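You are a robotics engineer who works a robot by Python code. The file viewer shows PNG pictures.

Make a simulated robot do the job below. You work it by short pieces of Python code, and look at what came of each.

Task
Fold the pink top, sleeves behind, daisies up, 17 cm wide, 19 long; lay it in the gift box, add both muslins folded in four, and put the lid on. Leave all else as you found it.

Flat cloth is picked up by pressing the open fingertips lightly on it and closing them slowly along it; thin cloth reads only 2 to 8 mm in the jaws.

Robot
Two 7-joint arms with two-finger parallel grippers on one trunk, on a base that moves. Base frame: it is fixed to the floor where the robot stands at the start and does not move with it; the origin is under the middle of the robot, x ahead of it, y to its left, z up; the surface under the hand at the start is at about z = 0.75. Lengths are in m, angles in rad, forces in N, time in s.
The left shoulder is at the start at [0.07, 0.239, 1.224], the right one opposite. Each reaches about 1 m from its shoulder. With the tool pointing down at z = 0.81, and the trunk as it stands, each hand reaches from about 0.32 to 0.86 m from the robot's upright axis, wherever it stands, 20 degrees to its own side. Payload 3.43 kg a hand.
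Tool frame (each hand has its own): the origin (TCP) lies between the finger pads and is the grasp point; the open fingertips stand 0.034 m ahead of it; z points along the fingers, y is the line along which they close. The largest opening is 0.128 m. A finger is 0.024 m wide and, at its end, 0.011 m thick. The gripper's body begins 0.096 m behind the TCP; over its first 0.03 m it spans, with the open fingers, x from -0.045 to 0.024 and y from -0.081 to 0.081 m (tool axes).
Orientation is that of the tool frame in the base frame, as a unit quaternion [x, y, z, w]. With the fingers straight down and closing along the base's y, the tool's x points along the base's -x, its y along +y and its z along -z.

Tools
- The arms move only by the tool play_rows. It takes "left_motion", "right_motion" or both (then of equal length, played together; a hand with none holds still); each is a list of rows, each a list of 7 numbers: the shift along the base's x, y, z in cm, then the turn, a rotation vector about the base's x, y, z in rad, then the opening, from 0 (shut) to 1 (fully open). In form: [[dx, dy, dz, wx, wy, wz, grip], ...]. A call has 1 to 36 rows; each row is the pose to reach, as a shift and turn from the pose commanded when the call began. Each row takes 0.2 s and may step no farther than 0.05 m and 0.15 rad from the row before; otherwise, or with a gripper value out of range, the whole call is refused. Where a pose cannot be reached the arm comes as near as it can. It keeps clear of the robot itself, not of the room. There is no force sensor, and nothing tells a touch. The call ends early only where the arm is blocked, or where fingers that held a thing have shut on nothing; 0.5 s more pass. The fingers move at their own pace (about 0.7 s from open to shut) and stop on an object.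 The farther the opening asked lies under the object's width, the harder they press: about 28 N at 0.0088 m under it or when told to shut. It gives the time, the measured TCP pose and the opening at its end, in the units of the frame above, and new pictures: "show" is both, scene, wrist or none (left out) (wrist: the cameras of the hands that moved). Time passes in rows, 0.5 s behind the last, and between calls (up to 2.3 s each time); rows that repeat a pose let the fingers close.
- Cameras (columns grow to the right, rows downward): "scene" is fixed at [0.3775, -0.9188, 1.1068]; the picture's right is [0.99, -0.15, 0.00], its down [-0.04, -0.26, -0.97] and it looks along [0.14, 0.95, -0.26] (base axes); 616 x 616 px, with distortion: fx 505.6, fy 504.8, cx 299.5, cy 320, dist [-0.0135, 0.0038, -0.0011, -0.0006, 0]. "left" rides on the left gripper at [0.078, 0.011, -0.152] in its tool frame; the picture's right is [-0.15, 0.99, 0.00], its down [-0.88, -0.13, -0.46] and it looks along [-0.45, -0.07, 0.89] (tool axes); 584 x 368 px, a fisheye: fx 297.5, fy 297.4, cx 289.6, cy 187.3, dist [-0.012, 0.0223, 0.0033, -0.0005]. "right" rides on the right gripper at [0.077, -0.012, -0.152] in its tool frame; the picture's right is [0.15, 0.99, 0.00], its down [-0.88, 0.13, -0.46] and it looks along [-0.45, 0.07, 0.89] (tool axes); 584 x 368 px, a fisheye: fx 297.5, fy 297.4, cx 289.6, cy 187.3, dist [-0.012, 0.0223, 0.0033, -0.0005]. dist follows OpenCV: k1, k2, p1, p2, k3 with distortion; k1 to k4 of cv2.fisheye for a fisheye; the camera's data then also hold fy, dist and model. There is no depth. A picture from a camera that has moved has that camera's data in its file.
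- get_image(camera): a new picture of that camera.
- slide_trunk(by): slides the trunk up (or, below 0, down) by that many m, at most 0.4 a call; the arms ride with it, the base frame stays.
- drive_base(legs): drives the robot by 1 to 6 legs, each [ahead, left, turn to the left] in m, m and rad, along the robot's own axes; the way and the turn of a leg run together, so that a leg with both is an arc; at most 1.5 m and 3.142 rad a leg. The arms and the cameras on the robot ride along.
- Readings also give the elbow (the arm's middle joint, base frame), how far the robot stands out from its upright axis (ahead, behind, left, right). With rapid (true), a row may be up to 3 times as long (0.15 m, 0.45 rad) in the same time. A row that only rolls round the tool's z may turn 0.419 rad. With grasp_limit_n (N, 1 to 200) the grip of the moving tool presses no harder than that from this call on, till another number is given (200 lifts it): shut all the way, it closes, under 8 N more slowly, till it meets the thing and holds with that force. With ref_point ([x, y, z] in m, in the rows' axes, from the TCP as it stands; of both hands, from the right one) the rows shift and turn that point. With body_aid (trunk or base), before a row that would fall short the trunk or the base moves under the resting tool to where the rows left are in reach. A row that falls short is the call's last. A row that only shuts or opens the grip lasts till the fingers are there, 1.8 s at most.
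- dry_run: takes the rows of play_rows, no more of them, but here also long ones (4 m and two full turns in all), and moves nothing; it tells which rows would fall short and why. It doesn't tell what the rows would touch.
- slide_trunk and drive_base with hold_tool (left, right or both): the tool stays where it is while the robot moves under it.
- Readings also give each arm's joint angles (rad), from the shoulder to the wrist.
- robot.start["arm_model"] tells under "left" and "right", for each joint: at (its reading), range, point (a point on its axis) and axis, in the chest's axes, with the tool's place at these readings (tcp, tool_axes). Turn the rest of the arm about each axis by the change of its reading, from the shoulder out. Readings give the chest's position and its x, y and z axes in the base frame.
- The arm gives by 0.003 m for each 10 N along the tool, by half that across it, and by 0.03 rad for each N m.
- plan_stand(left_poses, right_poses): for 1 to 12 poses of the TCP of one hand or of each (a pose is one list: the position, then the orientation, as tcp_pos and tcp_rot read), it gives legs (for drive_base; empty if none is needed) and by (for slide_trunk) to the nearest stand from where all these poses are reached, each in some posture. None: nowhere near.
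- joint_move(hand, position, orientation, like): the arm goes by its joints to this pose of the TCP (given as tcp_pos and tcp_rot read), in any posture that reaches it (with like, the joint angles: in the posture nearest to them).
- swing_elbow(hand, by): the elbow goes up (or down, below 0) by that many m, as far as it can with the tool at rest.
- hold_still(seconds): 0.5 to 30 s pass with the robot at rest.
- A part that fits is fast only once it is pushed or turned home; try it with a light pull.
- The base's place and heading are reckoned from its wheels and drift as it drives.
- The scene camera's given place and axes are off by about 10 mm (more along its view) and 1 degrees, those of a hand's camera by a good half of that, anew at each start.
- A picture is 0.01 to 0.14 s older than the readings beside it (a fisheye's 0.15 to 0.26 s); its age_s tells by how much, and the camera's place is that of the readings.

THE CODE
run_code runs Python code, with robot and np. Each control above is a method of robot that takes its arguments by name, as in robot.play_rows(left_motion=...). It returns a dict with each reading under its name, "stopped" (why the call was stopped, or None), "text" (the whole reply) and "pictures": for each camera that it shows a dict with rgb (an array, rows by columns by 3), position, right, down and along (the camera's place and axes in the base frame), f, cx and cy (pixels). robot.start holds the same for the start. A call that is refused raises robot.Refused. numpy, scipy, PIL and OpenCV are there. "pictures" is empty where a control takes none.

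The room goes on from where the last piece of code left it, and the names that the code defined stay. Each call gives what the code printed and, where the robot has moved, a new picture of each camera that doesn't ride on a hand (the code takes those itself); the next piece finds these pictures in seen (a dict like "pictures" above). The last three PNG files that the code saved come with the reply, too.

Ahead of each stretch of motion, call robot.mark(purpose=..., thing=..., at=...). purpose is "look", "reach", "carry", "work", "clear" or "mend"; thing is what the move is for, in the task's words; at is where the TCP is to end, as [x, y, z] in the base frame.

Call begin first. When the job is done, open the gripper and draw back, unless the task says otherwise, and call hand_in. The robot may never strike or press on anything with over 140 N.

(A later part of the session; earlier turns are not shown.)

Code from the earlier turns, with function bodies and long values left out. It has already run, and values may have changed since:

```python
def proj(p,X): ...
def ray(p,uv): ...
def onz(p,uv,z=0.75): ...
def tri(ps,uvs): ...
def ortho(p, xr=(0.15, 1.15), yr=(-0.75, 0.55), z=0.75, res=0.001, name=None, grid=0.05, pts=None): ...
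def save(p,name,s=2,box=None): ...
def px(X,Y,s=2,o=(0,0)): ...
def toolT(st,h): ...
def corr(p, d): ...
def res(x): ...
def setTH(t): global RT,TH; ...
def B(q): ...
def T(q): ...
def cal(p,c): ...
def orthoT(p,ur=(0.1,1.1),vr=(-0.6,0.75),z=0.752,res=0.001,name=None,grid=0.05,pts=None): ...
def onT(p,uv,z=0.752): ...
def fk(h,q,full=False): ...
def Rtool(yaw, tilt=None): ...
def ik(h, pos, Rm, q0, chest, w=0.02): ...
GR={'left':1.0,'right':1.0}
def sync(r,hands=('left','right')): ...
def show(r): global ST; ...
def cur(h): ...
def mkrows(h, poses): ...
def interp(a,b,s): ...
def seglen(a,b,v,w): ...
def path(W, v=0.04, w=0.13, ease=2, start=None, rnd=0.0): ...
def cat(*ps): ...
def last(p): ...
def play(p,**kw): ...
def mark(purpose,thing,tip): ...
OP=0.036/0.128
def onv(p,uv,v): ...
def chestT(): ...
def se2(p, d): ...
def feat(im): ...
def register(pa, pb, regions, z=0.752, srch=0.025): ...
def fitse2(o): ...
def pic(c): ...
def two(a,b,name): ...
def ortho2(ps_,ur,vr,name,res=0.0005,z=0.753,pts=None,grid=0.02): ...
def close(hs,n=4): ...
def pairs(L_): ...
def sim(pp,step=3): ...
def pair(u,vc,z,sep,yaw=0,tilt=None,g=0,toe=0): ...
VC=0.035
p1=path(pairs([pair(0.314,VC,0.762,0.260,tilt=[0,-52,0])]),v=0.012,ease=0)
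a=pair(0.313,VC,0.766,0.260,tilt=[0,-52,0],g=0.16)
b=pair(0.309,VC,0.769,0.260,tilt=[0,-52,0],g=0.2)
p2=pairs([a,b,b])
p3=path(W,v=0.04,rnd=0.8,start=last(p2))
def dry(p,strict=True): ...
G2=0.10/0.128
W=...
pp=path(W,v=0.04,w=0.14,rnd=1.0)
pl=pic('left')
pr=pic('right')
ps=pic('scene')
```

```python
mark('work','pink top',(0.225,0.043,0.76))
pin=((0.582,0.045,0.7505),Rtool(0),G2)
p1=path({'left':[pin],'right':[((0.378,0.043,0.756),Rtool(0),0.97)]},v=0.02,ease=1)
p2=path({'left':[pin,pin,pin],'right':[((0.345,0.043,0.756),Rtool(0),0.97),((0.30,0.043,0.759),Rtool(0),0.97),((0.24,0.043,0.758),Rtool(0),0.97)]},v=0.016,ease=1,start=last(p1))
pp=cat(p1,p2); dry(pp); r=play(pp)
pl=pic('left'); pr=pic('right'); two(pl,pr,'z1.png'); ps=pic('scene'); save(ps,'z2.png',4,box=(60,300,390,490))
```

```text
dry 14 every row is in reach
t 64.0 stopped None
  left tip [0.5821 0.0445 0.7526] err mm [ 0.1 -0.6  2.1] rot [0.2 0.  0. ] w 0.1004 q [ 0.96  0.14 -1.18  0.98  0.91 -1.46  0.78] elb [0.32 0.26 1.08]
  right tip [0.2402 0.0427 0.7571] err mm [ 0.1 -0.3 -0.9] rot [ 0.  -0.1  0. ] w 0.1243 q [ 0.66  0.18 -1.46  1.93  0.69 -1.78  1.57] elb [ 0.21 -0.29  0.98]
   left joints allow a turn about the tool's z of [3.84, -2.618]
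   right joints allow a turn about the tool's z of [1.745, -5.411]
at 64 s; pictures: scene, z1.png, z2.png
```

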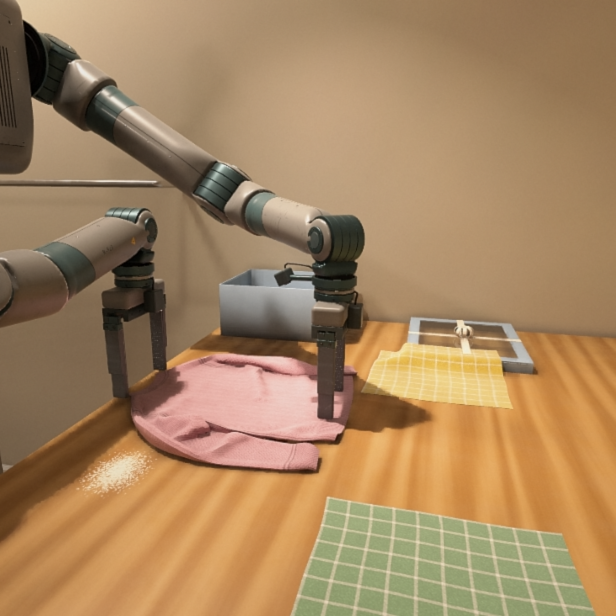

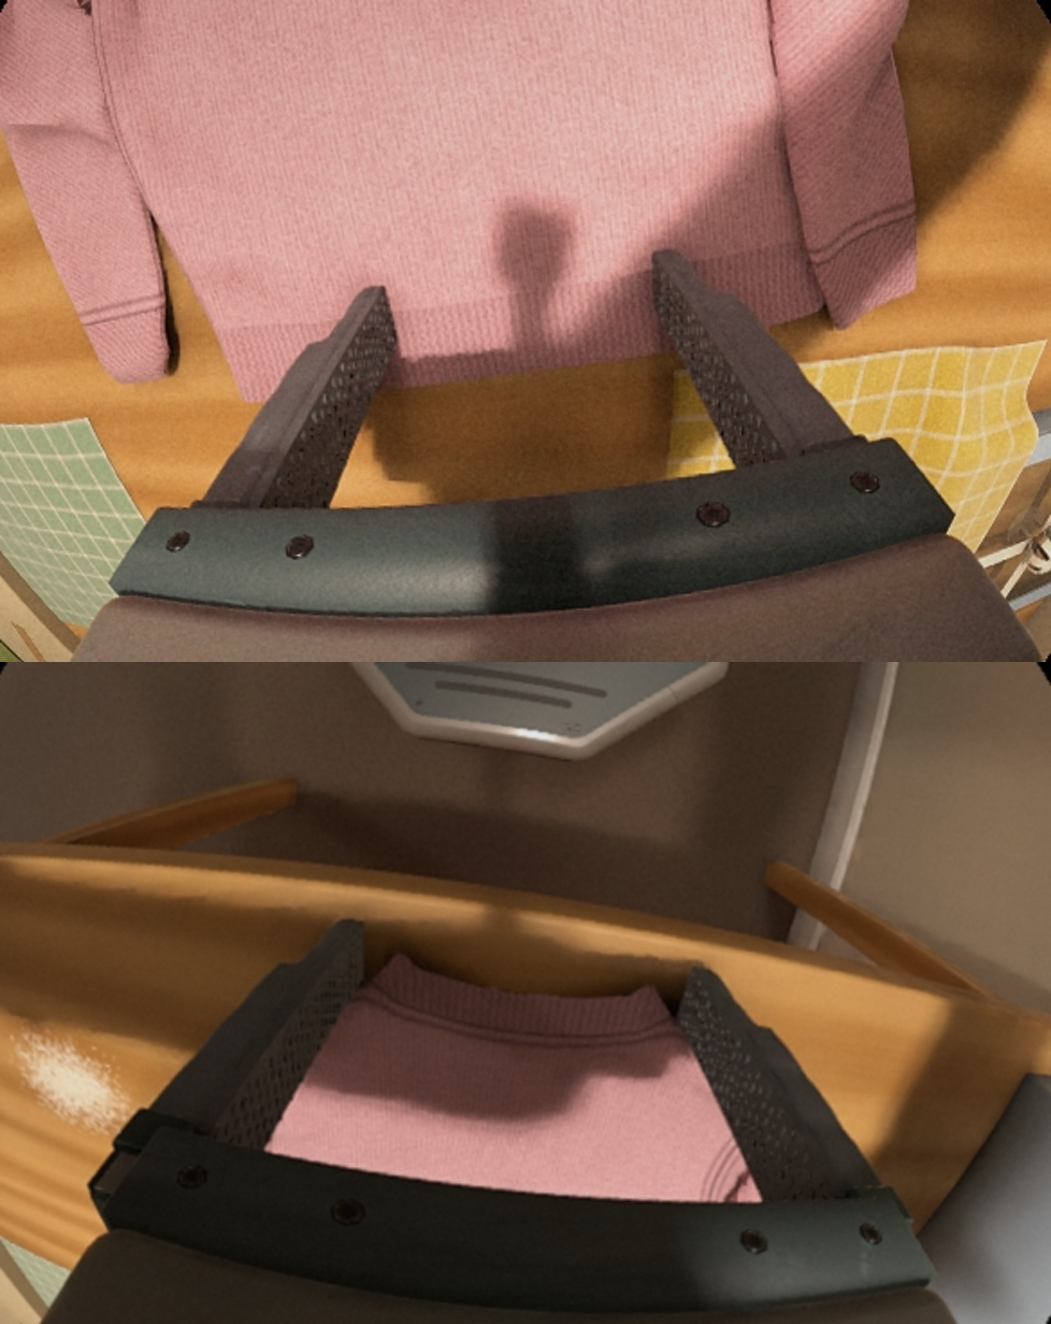

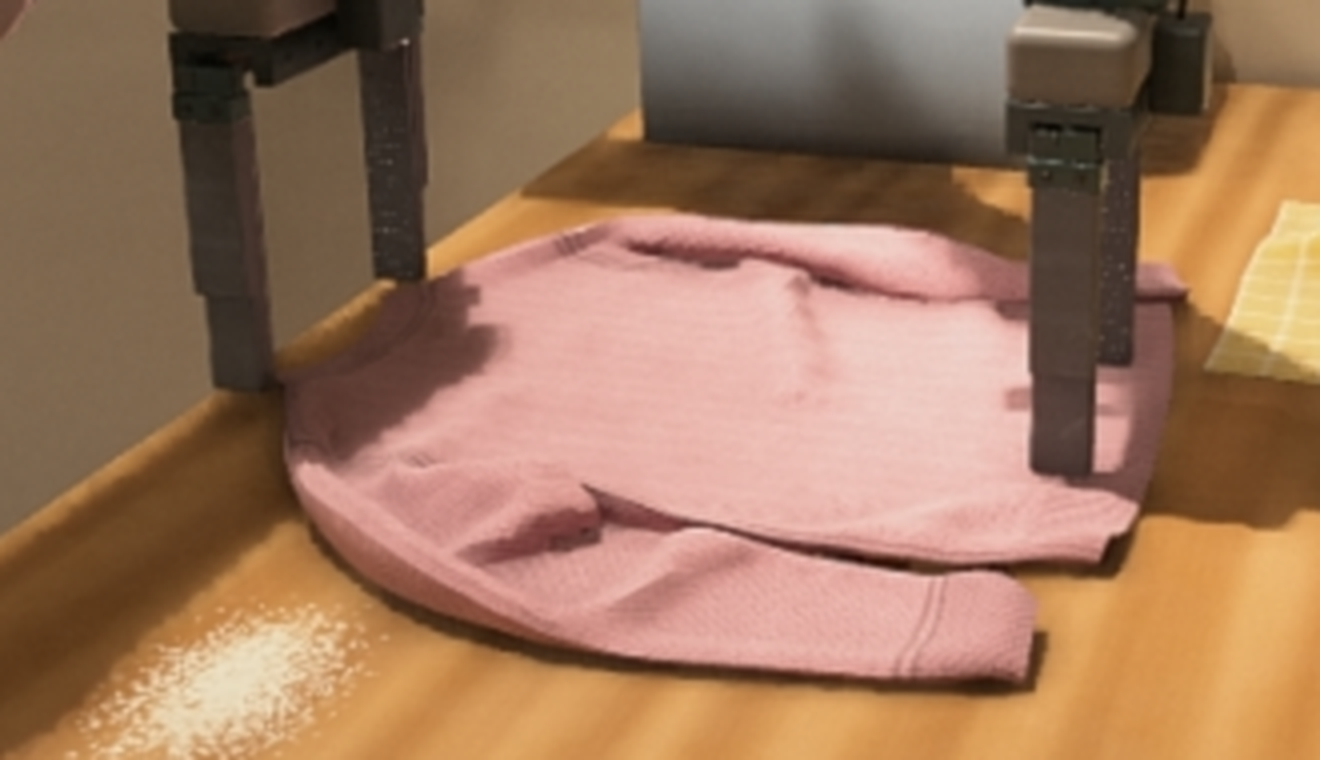

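```python
mark('reach','pink top',(0.53,0.2,0.75))
OP2=0.045/0.128
W={'left':[((0.58,0.055,0.785),Rtool(0),G2),((0.55,0.205,0.82),Rtool(0),OP2)],
   'right':[((0.245,0.055,0.79),Rtool(0),0.9),((0.345,0.205,0.82),Rtool(0),OP2)]}
pp=path(W,v=0.04,w=0.14,rnd=0.7); dry(pp); sim(pp,4); r=play(pp)
pl=pic('left'); pr=pic('right'); two(pl,pr,'z1.png'); ps=pic('scene'); save(ps,'z2.png',5,box=(110,320,390,490))
ortho2([pl,pr],(0.2,0.66),(-0.05,0.30),'z3.png',res=0.0005,grid=0.05,z=0.758)
```

```text
dry 8 every row is in reach
left q [ 1.19  0.54 -1.57  1.37  1.29 -1.33  0.87] elbow min [0.32 0.27 1.13] max [0.34 0.43 1.18] err 0.0
right q [ 1.14 -0.18 -1.7   1.4   1.16 -1.46  1.63] elbow min [ 0.31 -0.28  1.08] max [ 0.34 -0.13  1.14] err 0.0
t 66.3 stopped None
  left tip [0.5498 0.2057 0.8189] err mm [-0.1  0.6 -1.1] rot [0.1 0.1 0. ] w 0.0449 q [ 0.94  0.53 -1.1   1.43  1.02 -1.59  0.79] elb [0.29 0.42 1.1 ]
  right tip [0.3453 0.205  0.8188] err mm [ 0.2  0.  -1.2] rot [ 0.  -0.1  0. ] w 0.0445 q [ 0.9  -0.21 -1.41  1.4   0.86 -1.71  1.47] elb [ 0.28 -0.13  1.06]
   left joints allow a turn about the tool's z of [3.84, -2.443]
   right joints allow a turn about the tool's z of [1.222, -4.712]
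at 66 s; pictures: scene, z1.png, z2.png, z3.png
```

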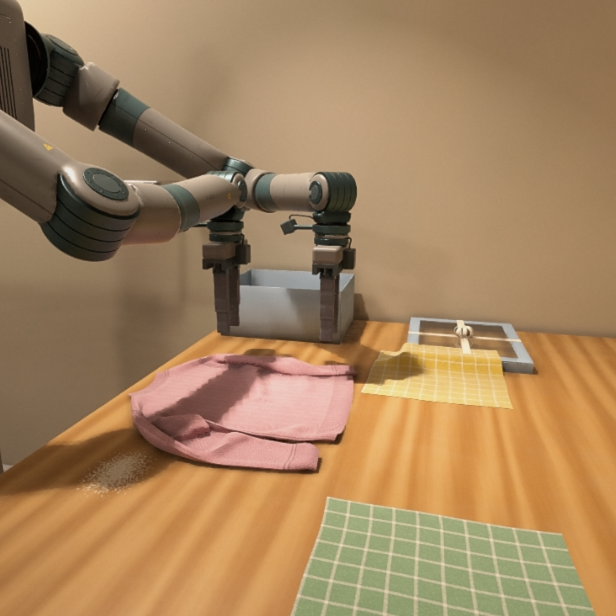

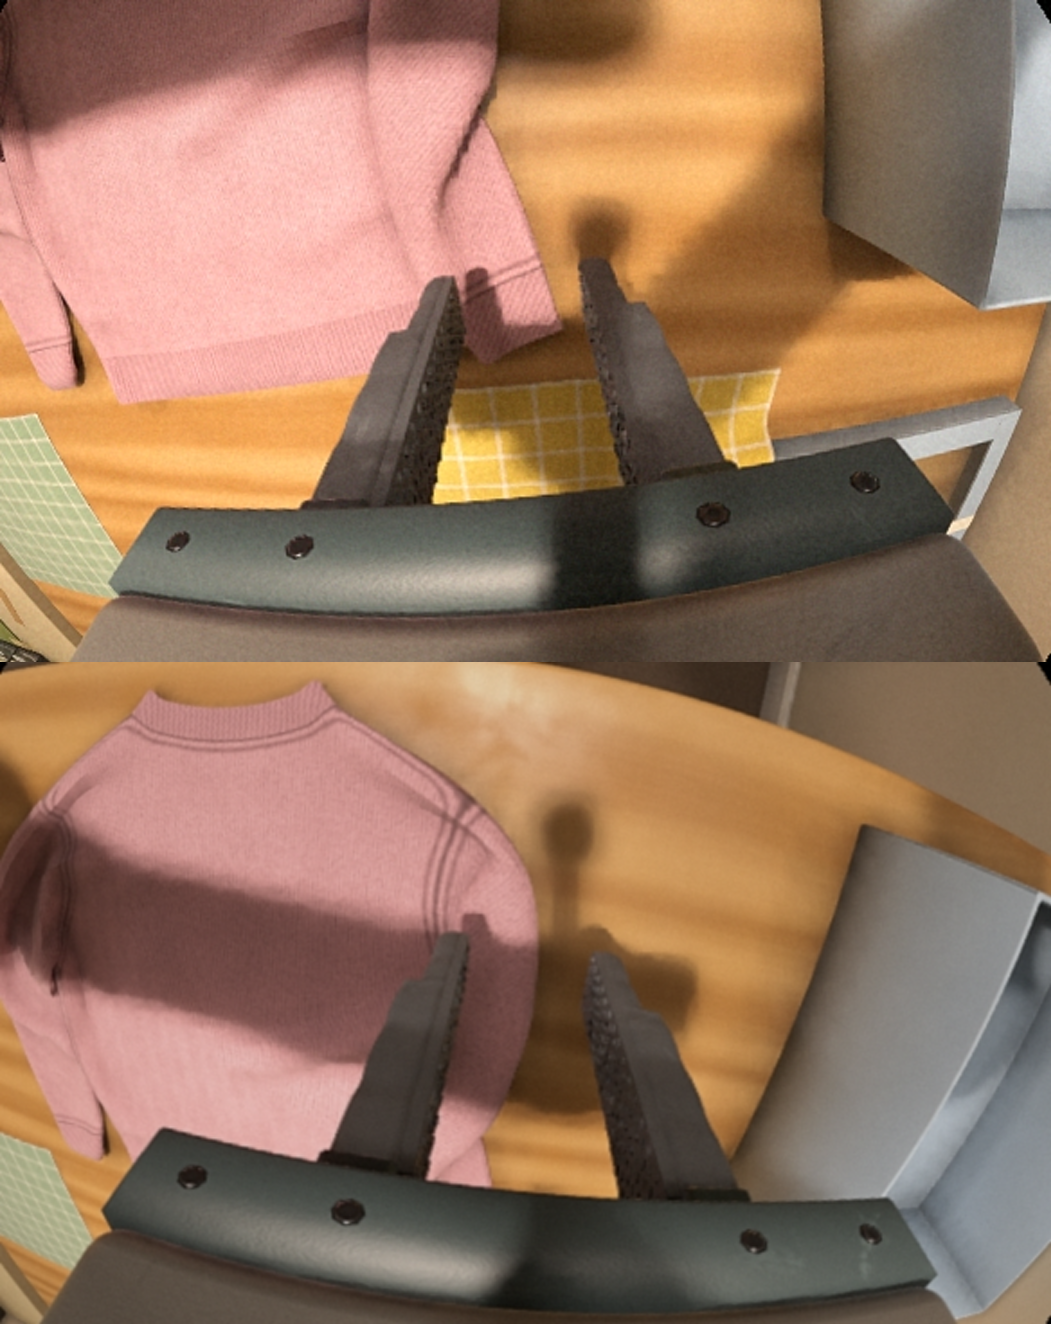

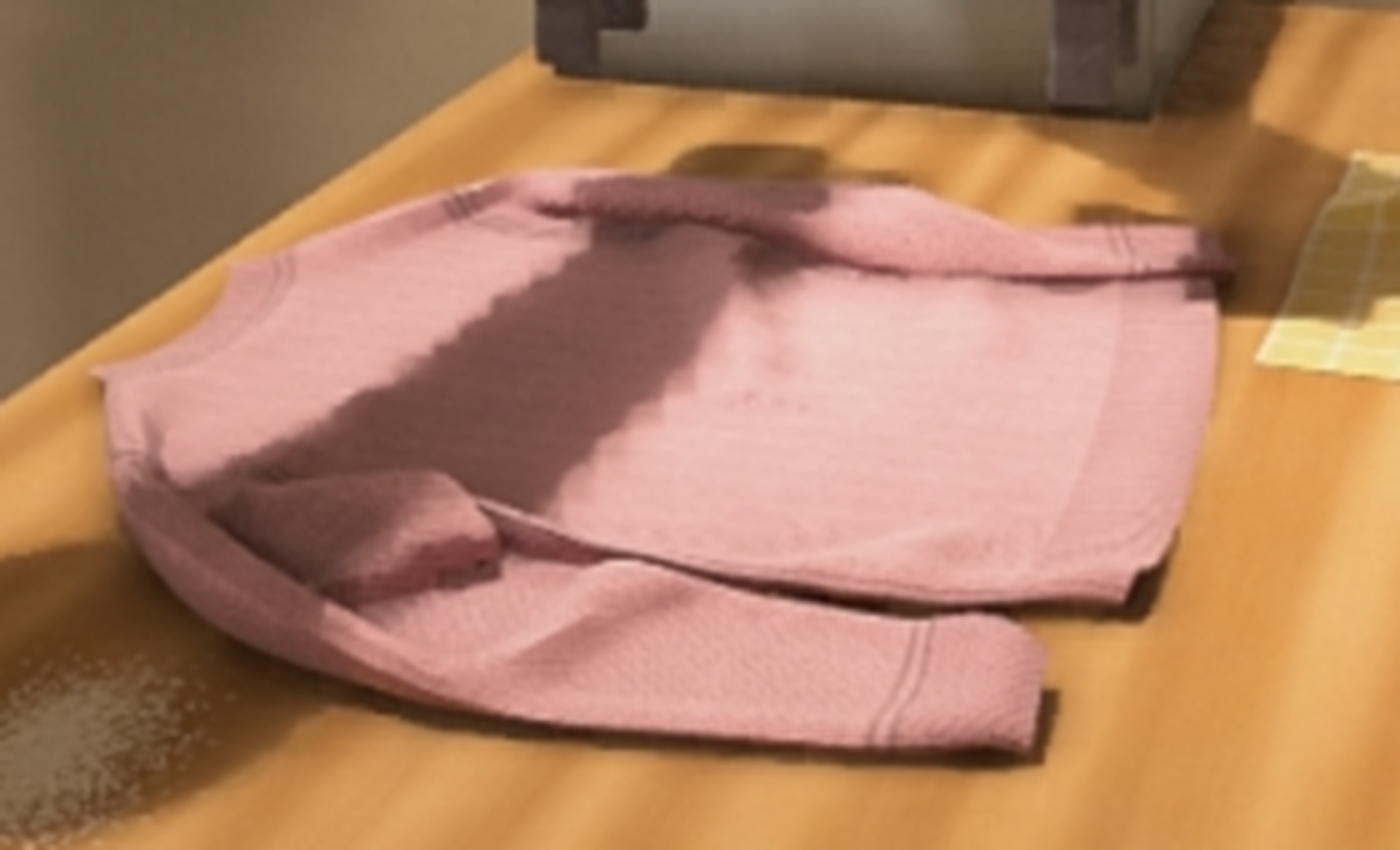

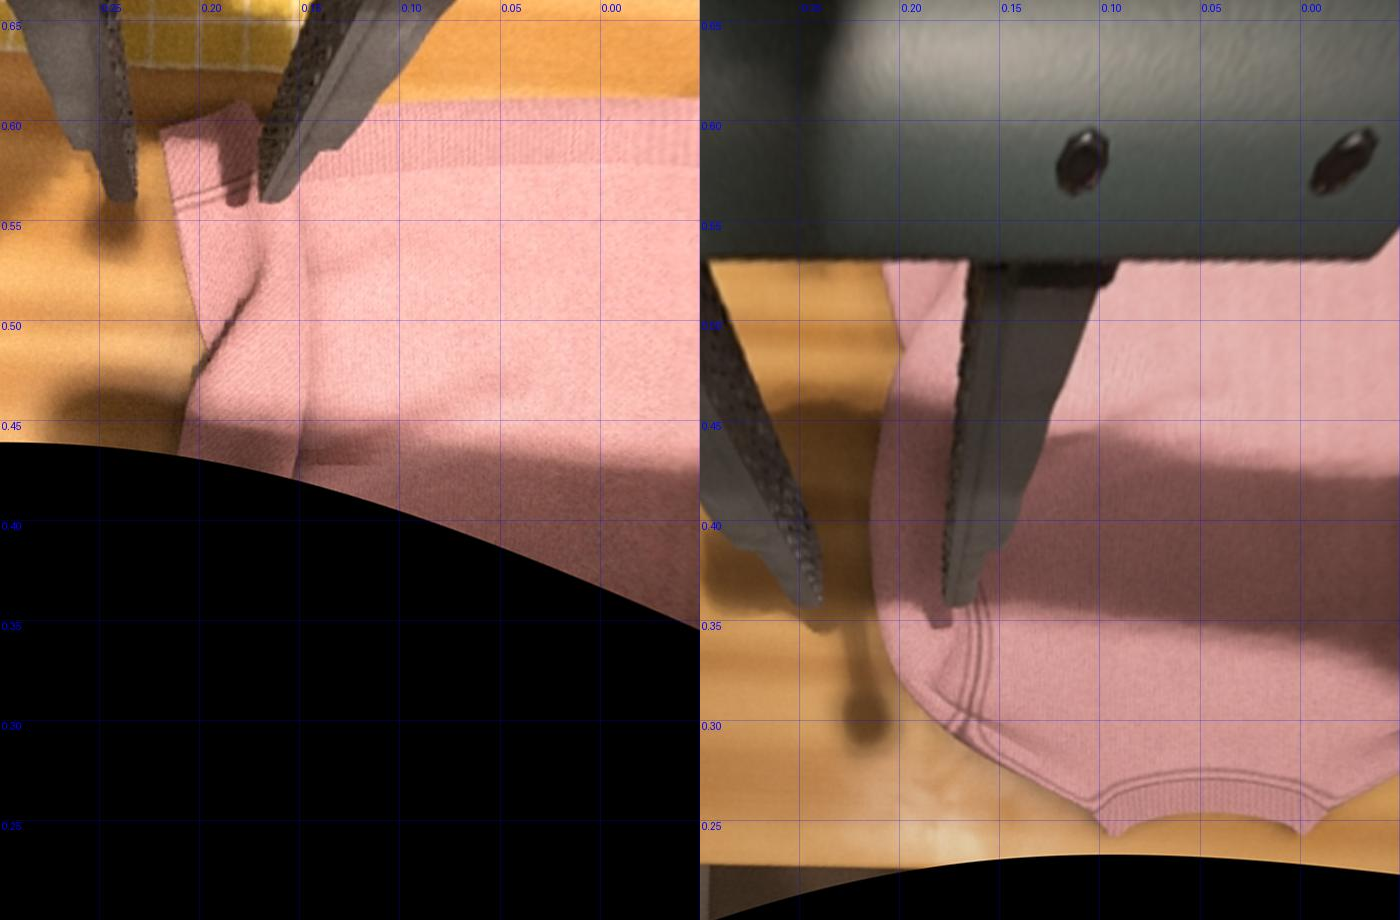

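```python
OP3=0.036/0.128
aL=np.array([0.578,0.203,0.7498]); aR=np.array([0.342,0.198,0.7500])
R0=Rtool(0)
p1=path({'left':[(aL+[0,0,0.025],R0,OP3),(aL,R0,OP3)],'right':[(aR+[0,0,0.025],R0,OP3),(aR,R0,OP3)]},v=0.025,rnd=0.4)
dry(p1); r=play(p1)
pl=pic('left'); pr=pic('right'); two(pl,pr,'z1.png')
mark('work','pink top',(0.578,0.065,0.77))
pc=close(['left','right'])
pl_=path({'left':[(aL+[0,-0.015,0.028],R0,0)],'right':[(aR+[0,-0.013,0.028],R0,0)]},v=0.02,ease=1,start=last(pc))
r=play(cat(pc,pl_))
pl=pic('left'); pr=pic('right'); two(pl,pr,'z2.png'); ps=pic('scene'); save(ps,'z3.png',5,box=(110,300,390,490))
```

```text
dry 6 every row is in reach
t 68.0 stopped None
  left tip [0.5779 0.2031 0.7527] err mm [-0.3  0.1  2.9] rot [ 0.  -0.2  0. ] w 0.0357 q [ 0.91  0.44 -1.12  1.17  0.97 -1.45  0.66] elb [0.29 0.38 1.08]
  right tip [0.342  0.1984 0.7531] err mm [-0.   0.5  3.1] rot [-0.1 -0.1  0. ] w 0.0357 q [ 0.83 -0.2  -1.47  1.29  0.8  -1.58  1.42] elb [ 0.26 -0.13  1.04]
   left joints allow a turn about the tool's z of [3.665, -2.618]
   right joints allow a turn about the tool's z of [1.222, -4.538]
t 76.4 stopped None
  left tip [0.5774 0.1881 0.7768] err mm [-0.4 -0.2 -1. ] rot [0.4 0.3 0. ] w 0.0036 q [ 0.94  0.43 -1.13  1.22  0.99 -1.5   0.71] elb [0.3  0.38 1.09]
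  right tip [0.3423 0.1848 0.7767] err mm [ 0.2 -0.1 -1.3] rot [-0.1 -0.1 -0.1] w 0.0023 q [ 0.85 -0.16 -1.45  1.39  0.82 -1.65  1.45] elb [ 0.27 -0.15  1.04]
   left joints allow a turn about the tool's z of [3.84, -2.618]
   right joints allow a turn about the tool's z of [1.571, -4.712]
at 77 s; pictures: scene, z1.png, z2.png, z3.png
```

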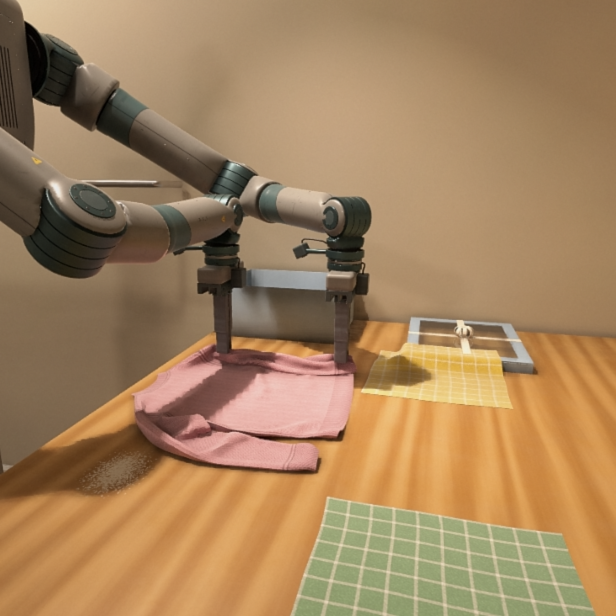

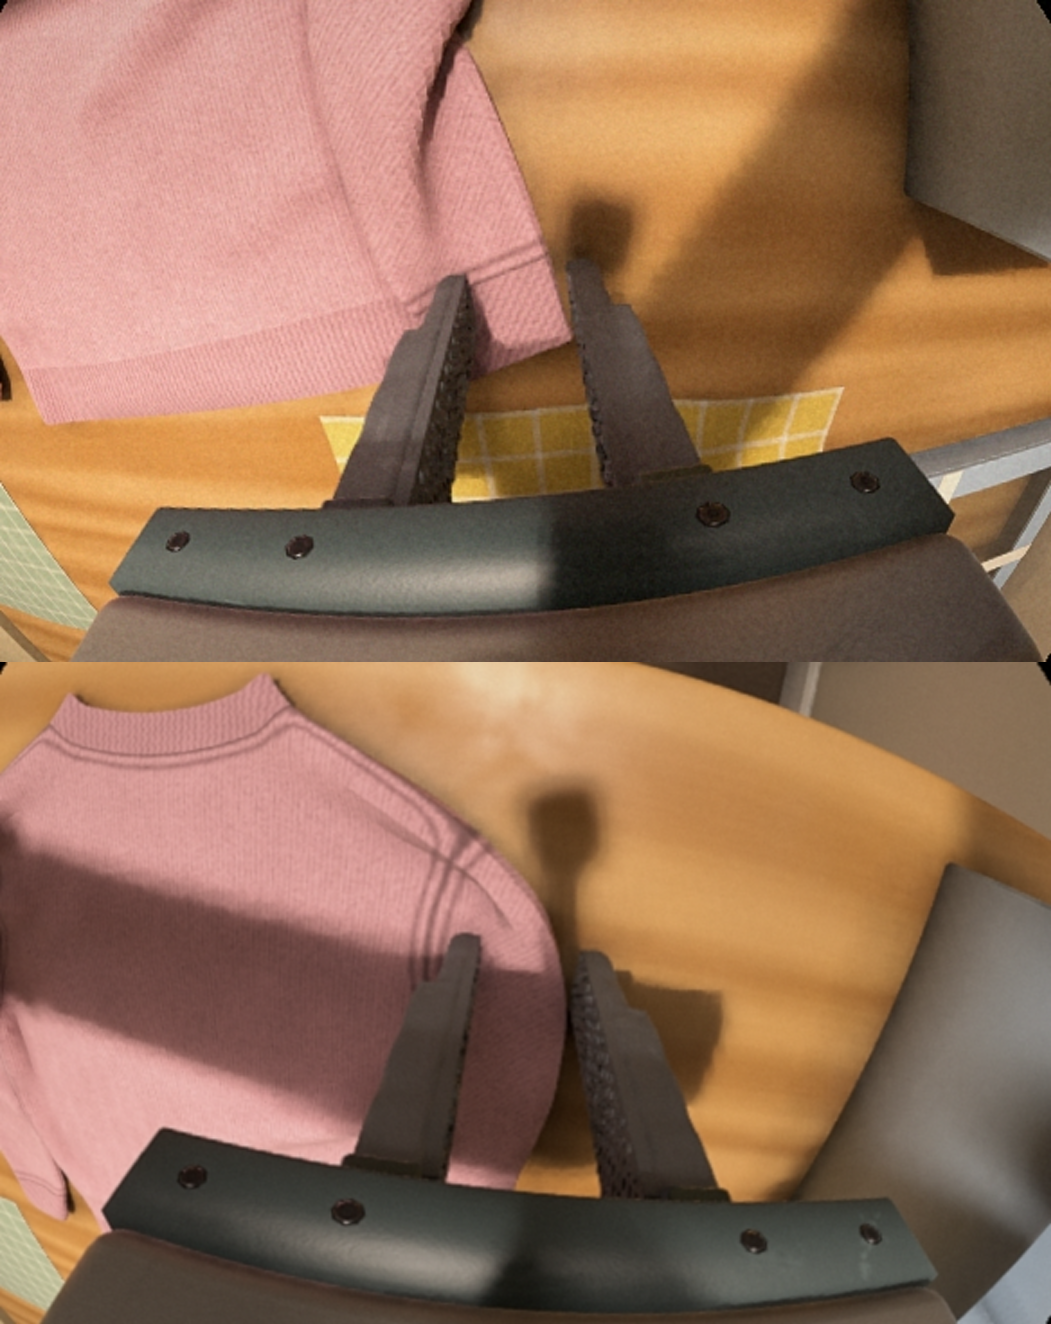

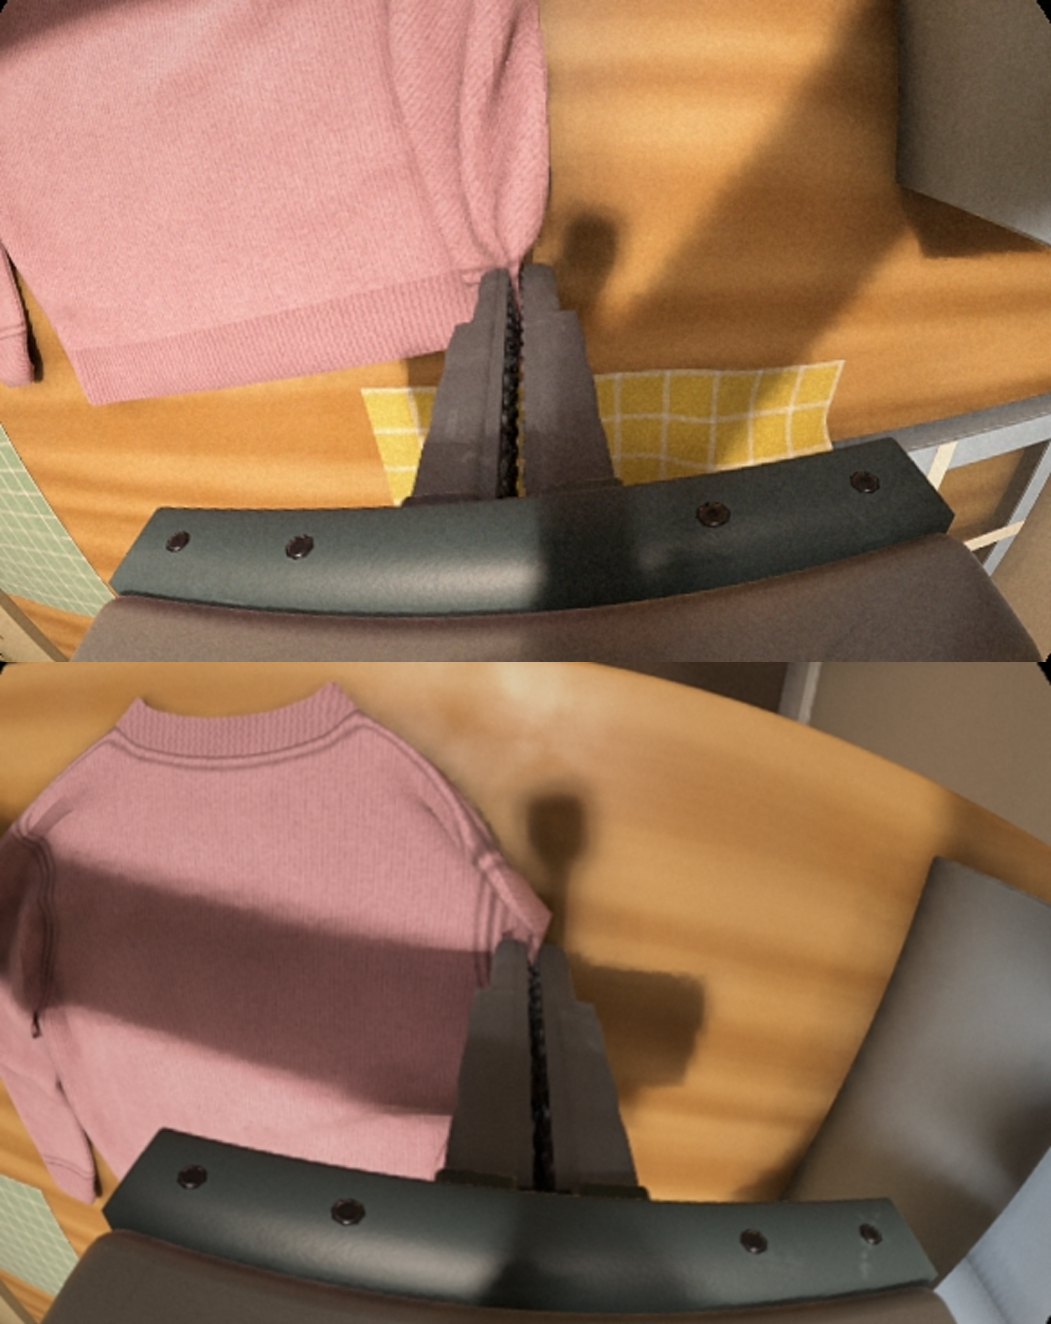

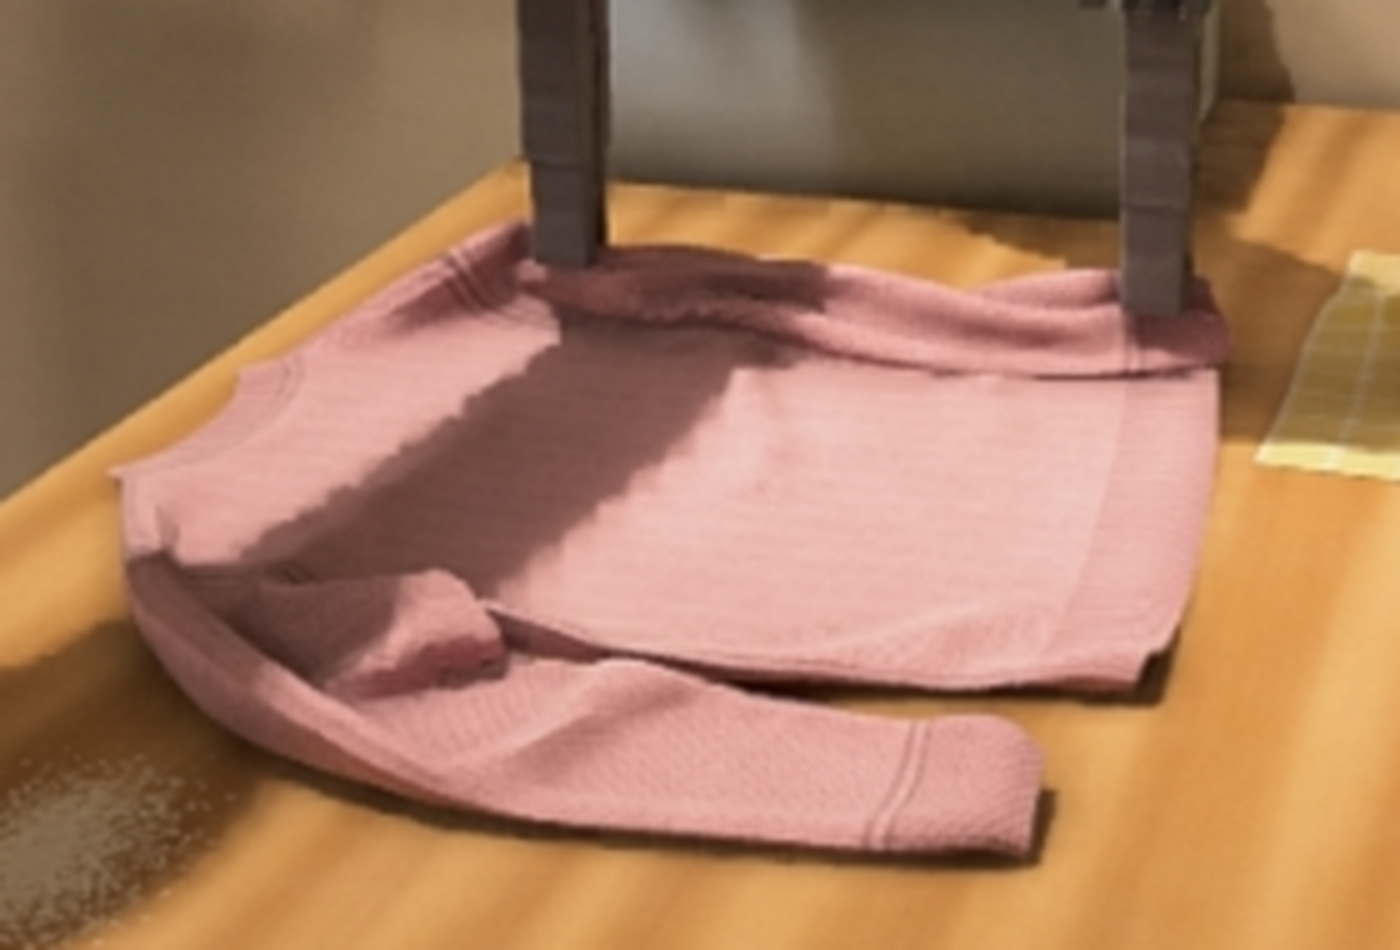

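```python
def hp(X,Y,second=False): return px(X,Y-(662 if second else 0),1.8)
print('collar',onT(pr,hp(141,697,True),0.755).round(3),onT(pr,hp(334,682,True),0.755).round(3))
print('hem r',onT(pl,hp(90,405),0.758).round(3))
ortho2([pl,pr],(0.2,0.66),(-0.12,0.25),'z3.png',res=0.0005,grid=0.05,z=0.755)
```

```text
collar [[0.245 0.005 0.755]] [[0.243 0.097 0.755]]
hem r [[ 0.614 -0.079  0.758]]
at 77 s; pictures: z3.png
```

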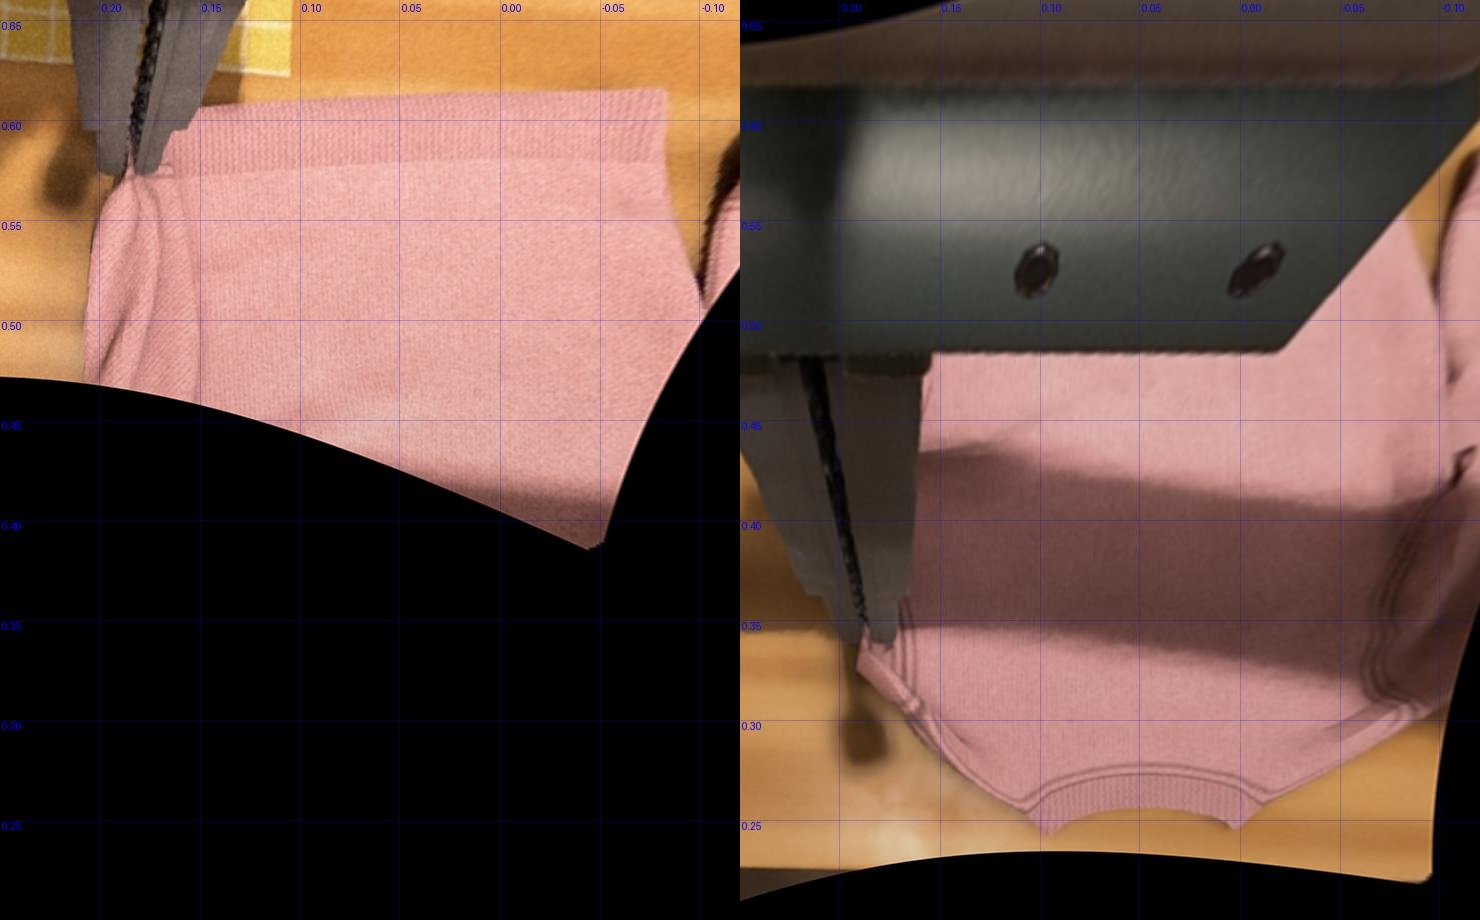

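```python
W={'left':[((0.578,0.165,0.798),R0,0),((0.578,0.13,0.807),R0,0),((0.578,0.09,0.795),R0,0),((0.578,0.066,0.768),R0,0)],
   'right':[((0.342,0.163,0.797),R0,0),((0.342,0.133,0.804),R0,0),((0.342,0.097,0.792),R0,0),((0.342,0.076,0.768),R0,0)]}
pp=path(W,v=0.022,rnd=0.6,ease=1); dry(pp); r=play(pp)
pl=pic('left'); pr=pic('right'); two(pl,pr,'z1.png'); ps=pic('scene'); save(ps,'z2.png',5,box=(110,300,390,490))
ortho2([pl,pr],(0.2,0.66),(-0.12,0.25),'z3.png',res=0.0005,grid=0.05,z=0.757)
```

```text
dry 8 every row is in reach
t 78.8 stopped None
  left tip [0.5772 0.0656 0.7673] err mm [-0.9 -0.4 -0.7] rot [ 0.  -0.2  0. ] w 0.0036 q [ 0.96  0.21 -1.18  1.1   0.93 -1.49  0.82] elb [0.32 0.29 1.08]
  right tip [0.3423 0.0754 0.7674] err mm [ 0.2 -0.5 -0.6] rot [-0.1 -0.  -0.1] w 0.0023 q [ 0.83  0.09 -1.44  1.66  0.83 -1.66  1.45] elb [ 0.27 -0.26  1.03]
   left joints allow a turn about the tool's z of [3.84, -2.443]
   right joints allow a turn about the tool's z of [2.094, -4.712]
at 79 s; pictures: scene, z1.png, z2.png, z3.png
```

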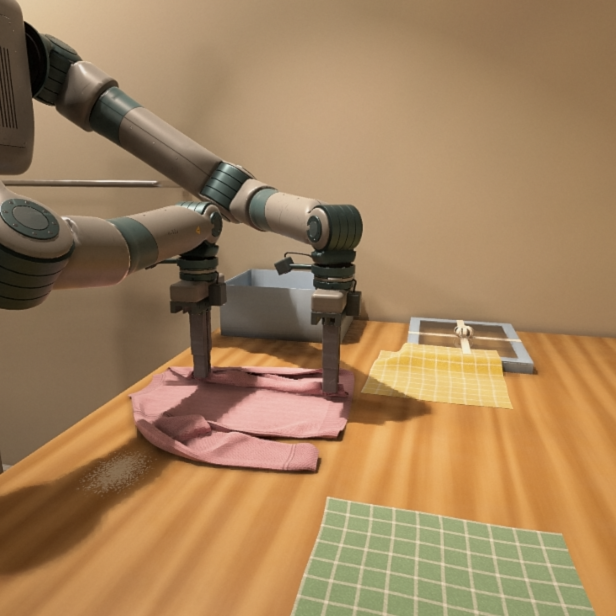

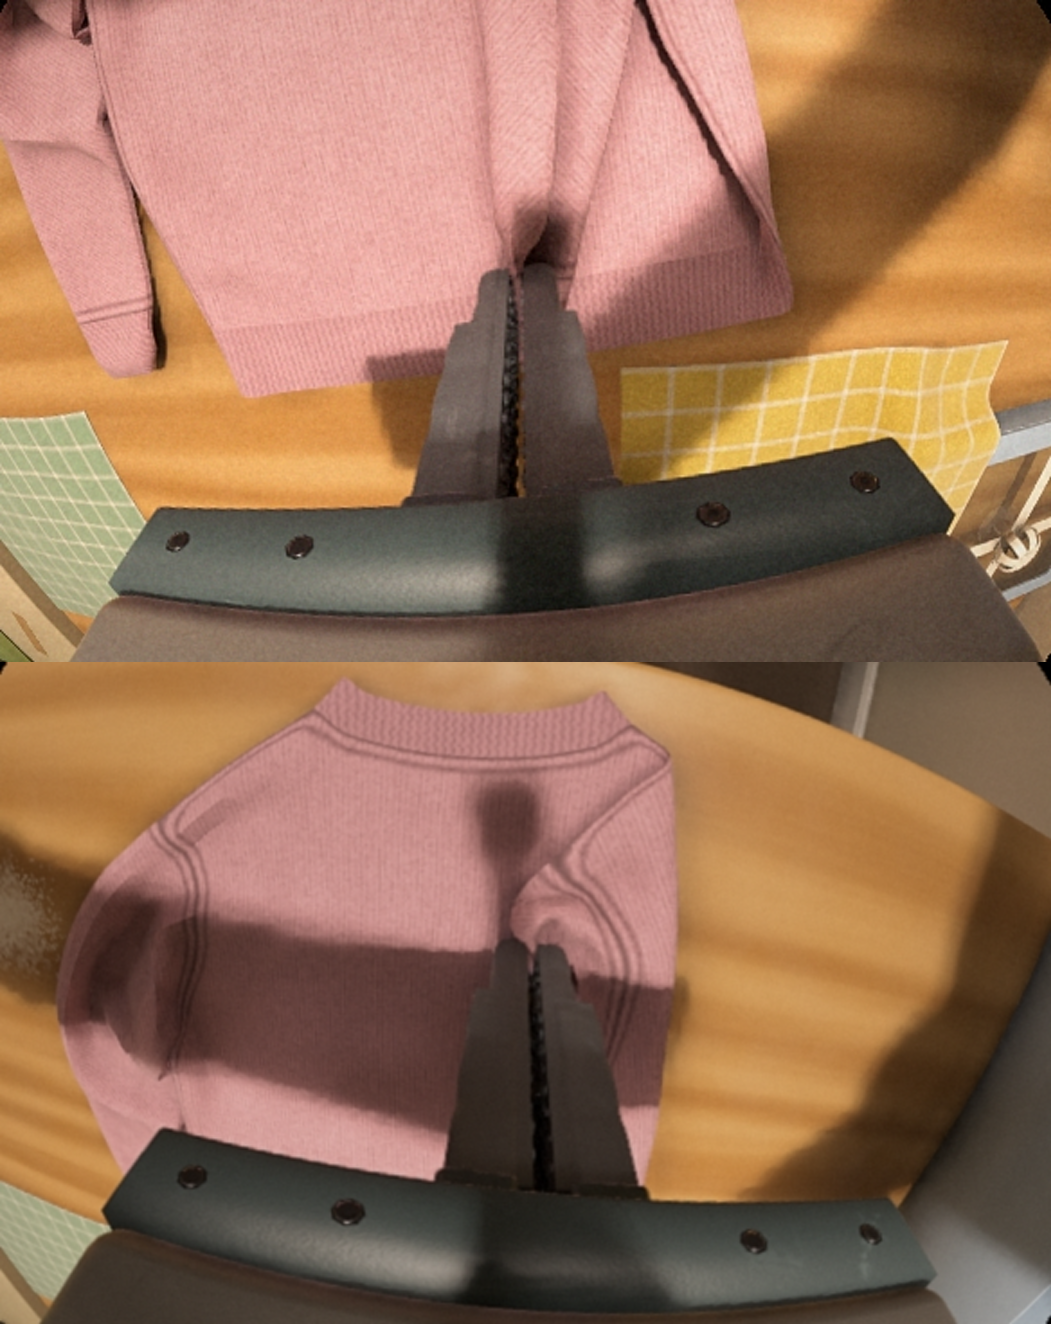

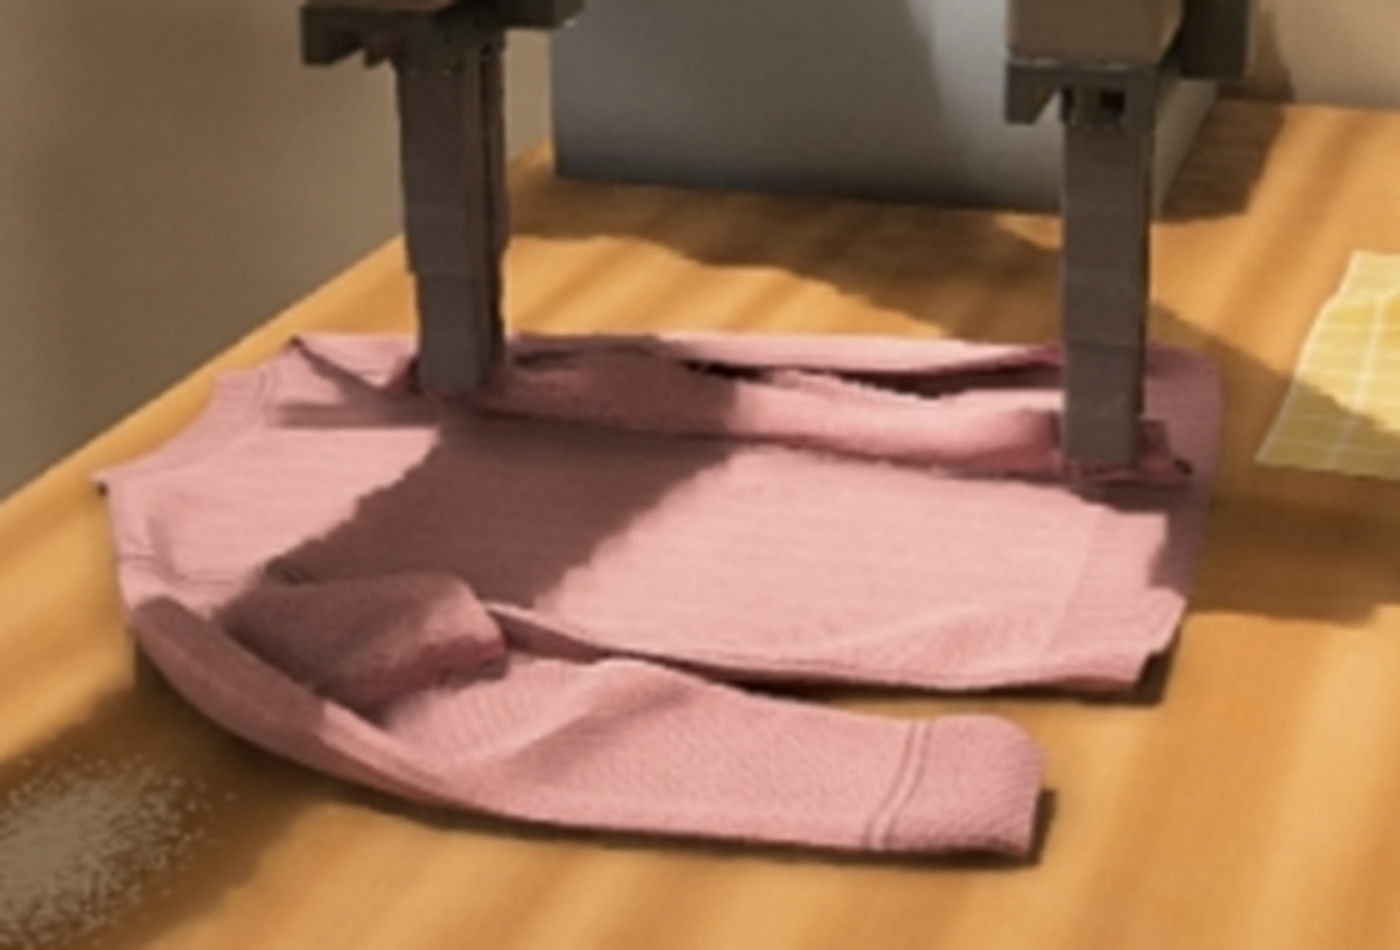

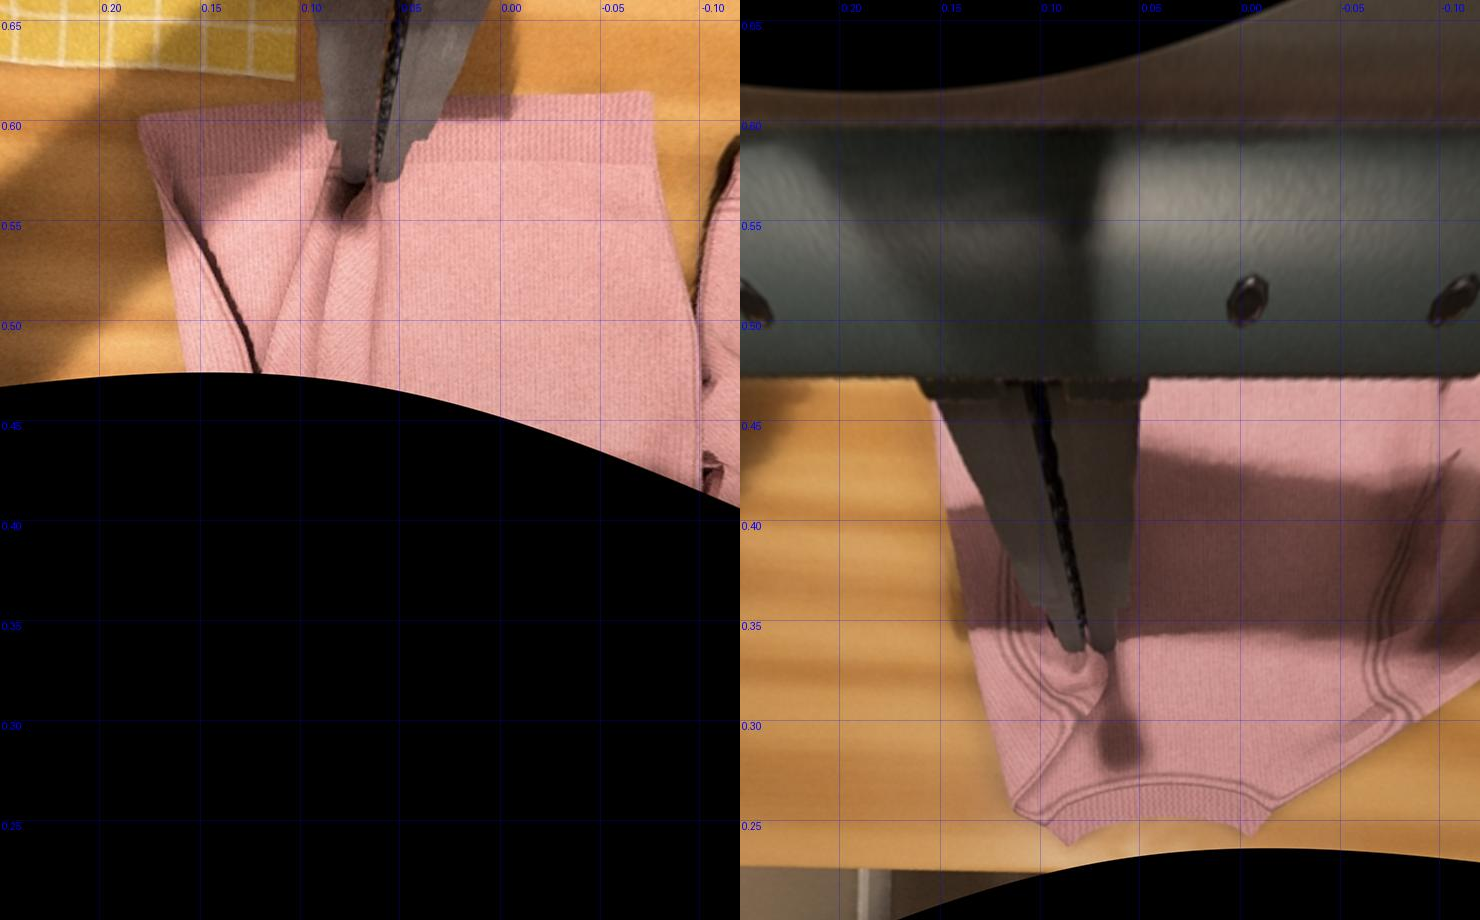

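```python
mark('reach','pink top',(0.585,0.171,0.75))
hold=((0.342,0.076,0.7605),R0,0)
OP4=0.030/0.128
bL=np.array([0.585,0.172,0.7498])
p0={'left':[((0.578,0.066,0.765),R0,0.14),((0.578,0.066,0.765),R0,0.2),((0.578,0.066,0.767),R0,OP4)],'right':[((0.342,0.076,0.765),R0,0),((0.342,0.076,0.762),R0,0),hold]}
p1=path({'left':[((0.58,0.07,0.80),R0,OP4),((0.585,0.165,0.80),R0,OP4),(bL+[0,0,0.028],R0,OP4)],'right':[hold]*3},v=0.035,rnd=0.5,ease=1,start=last(p0))
pp=cat(p0,p1); dry(pp); r=play(pp)
pl=pic('left'); pr=pic('right'); two(pl,pr,'z1.png'); ps=pic('scene'); save(ps,'z2.png',5,box=(110,300,390,490))
ortho2([pl,pr],(0.2,0.66),(-0.12,0.25),'z3.png',res=0.0005,grid=0.05,z=0.757,pts=[bL+[0,0.015,0],bL-[0,0.015,0]])
```

```text
dry 9 every row is in reach
t 81.1 stopped None
  left tip [0.5852 0.1724 0.7767] err mm [ 0.2  0.2 -1.1] rot [0.3 0.1 0. ] w 0.0294 q [ 0.96  0.4  -1.15  1.18  0.99 -1.49  0.71] elb [0.31 0.37 1.09]
  right tip [0.3425 0.0761 0.7601] err mm [ 0.5  0.2 -0.4] rot [-0.1 -0.  -0.1] w 0.0023 q [ 0.82  0.09 -1.44  1.64  0.82 -1.65  1.44] elb [ 0.27 -0.26  1.03]
   left joints allow a turn about the tool's z of [3.84, -2.967]
   right joints allow a turn about the tool's z of [2.094, -4.712]
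at 81 s; pictures: scene, z1.png, z2.png, z3.png
```

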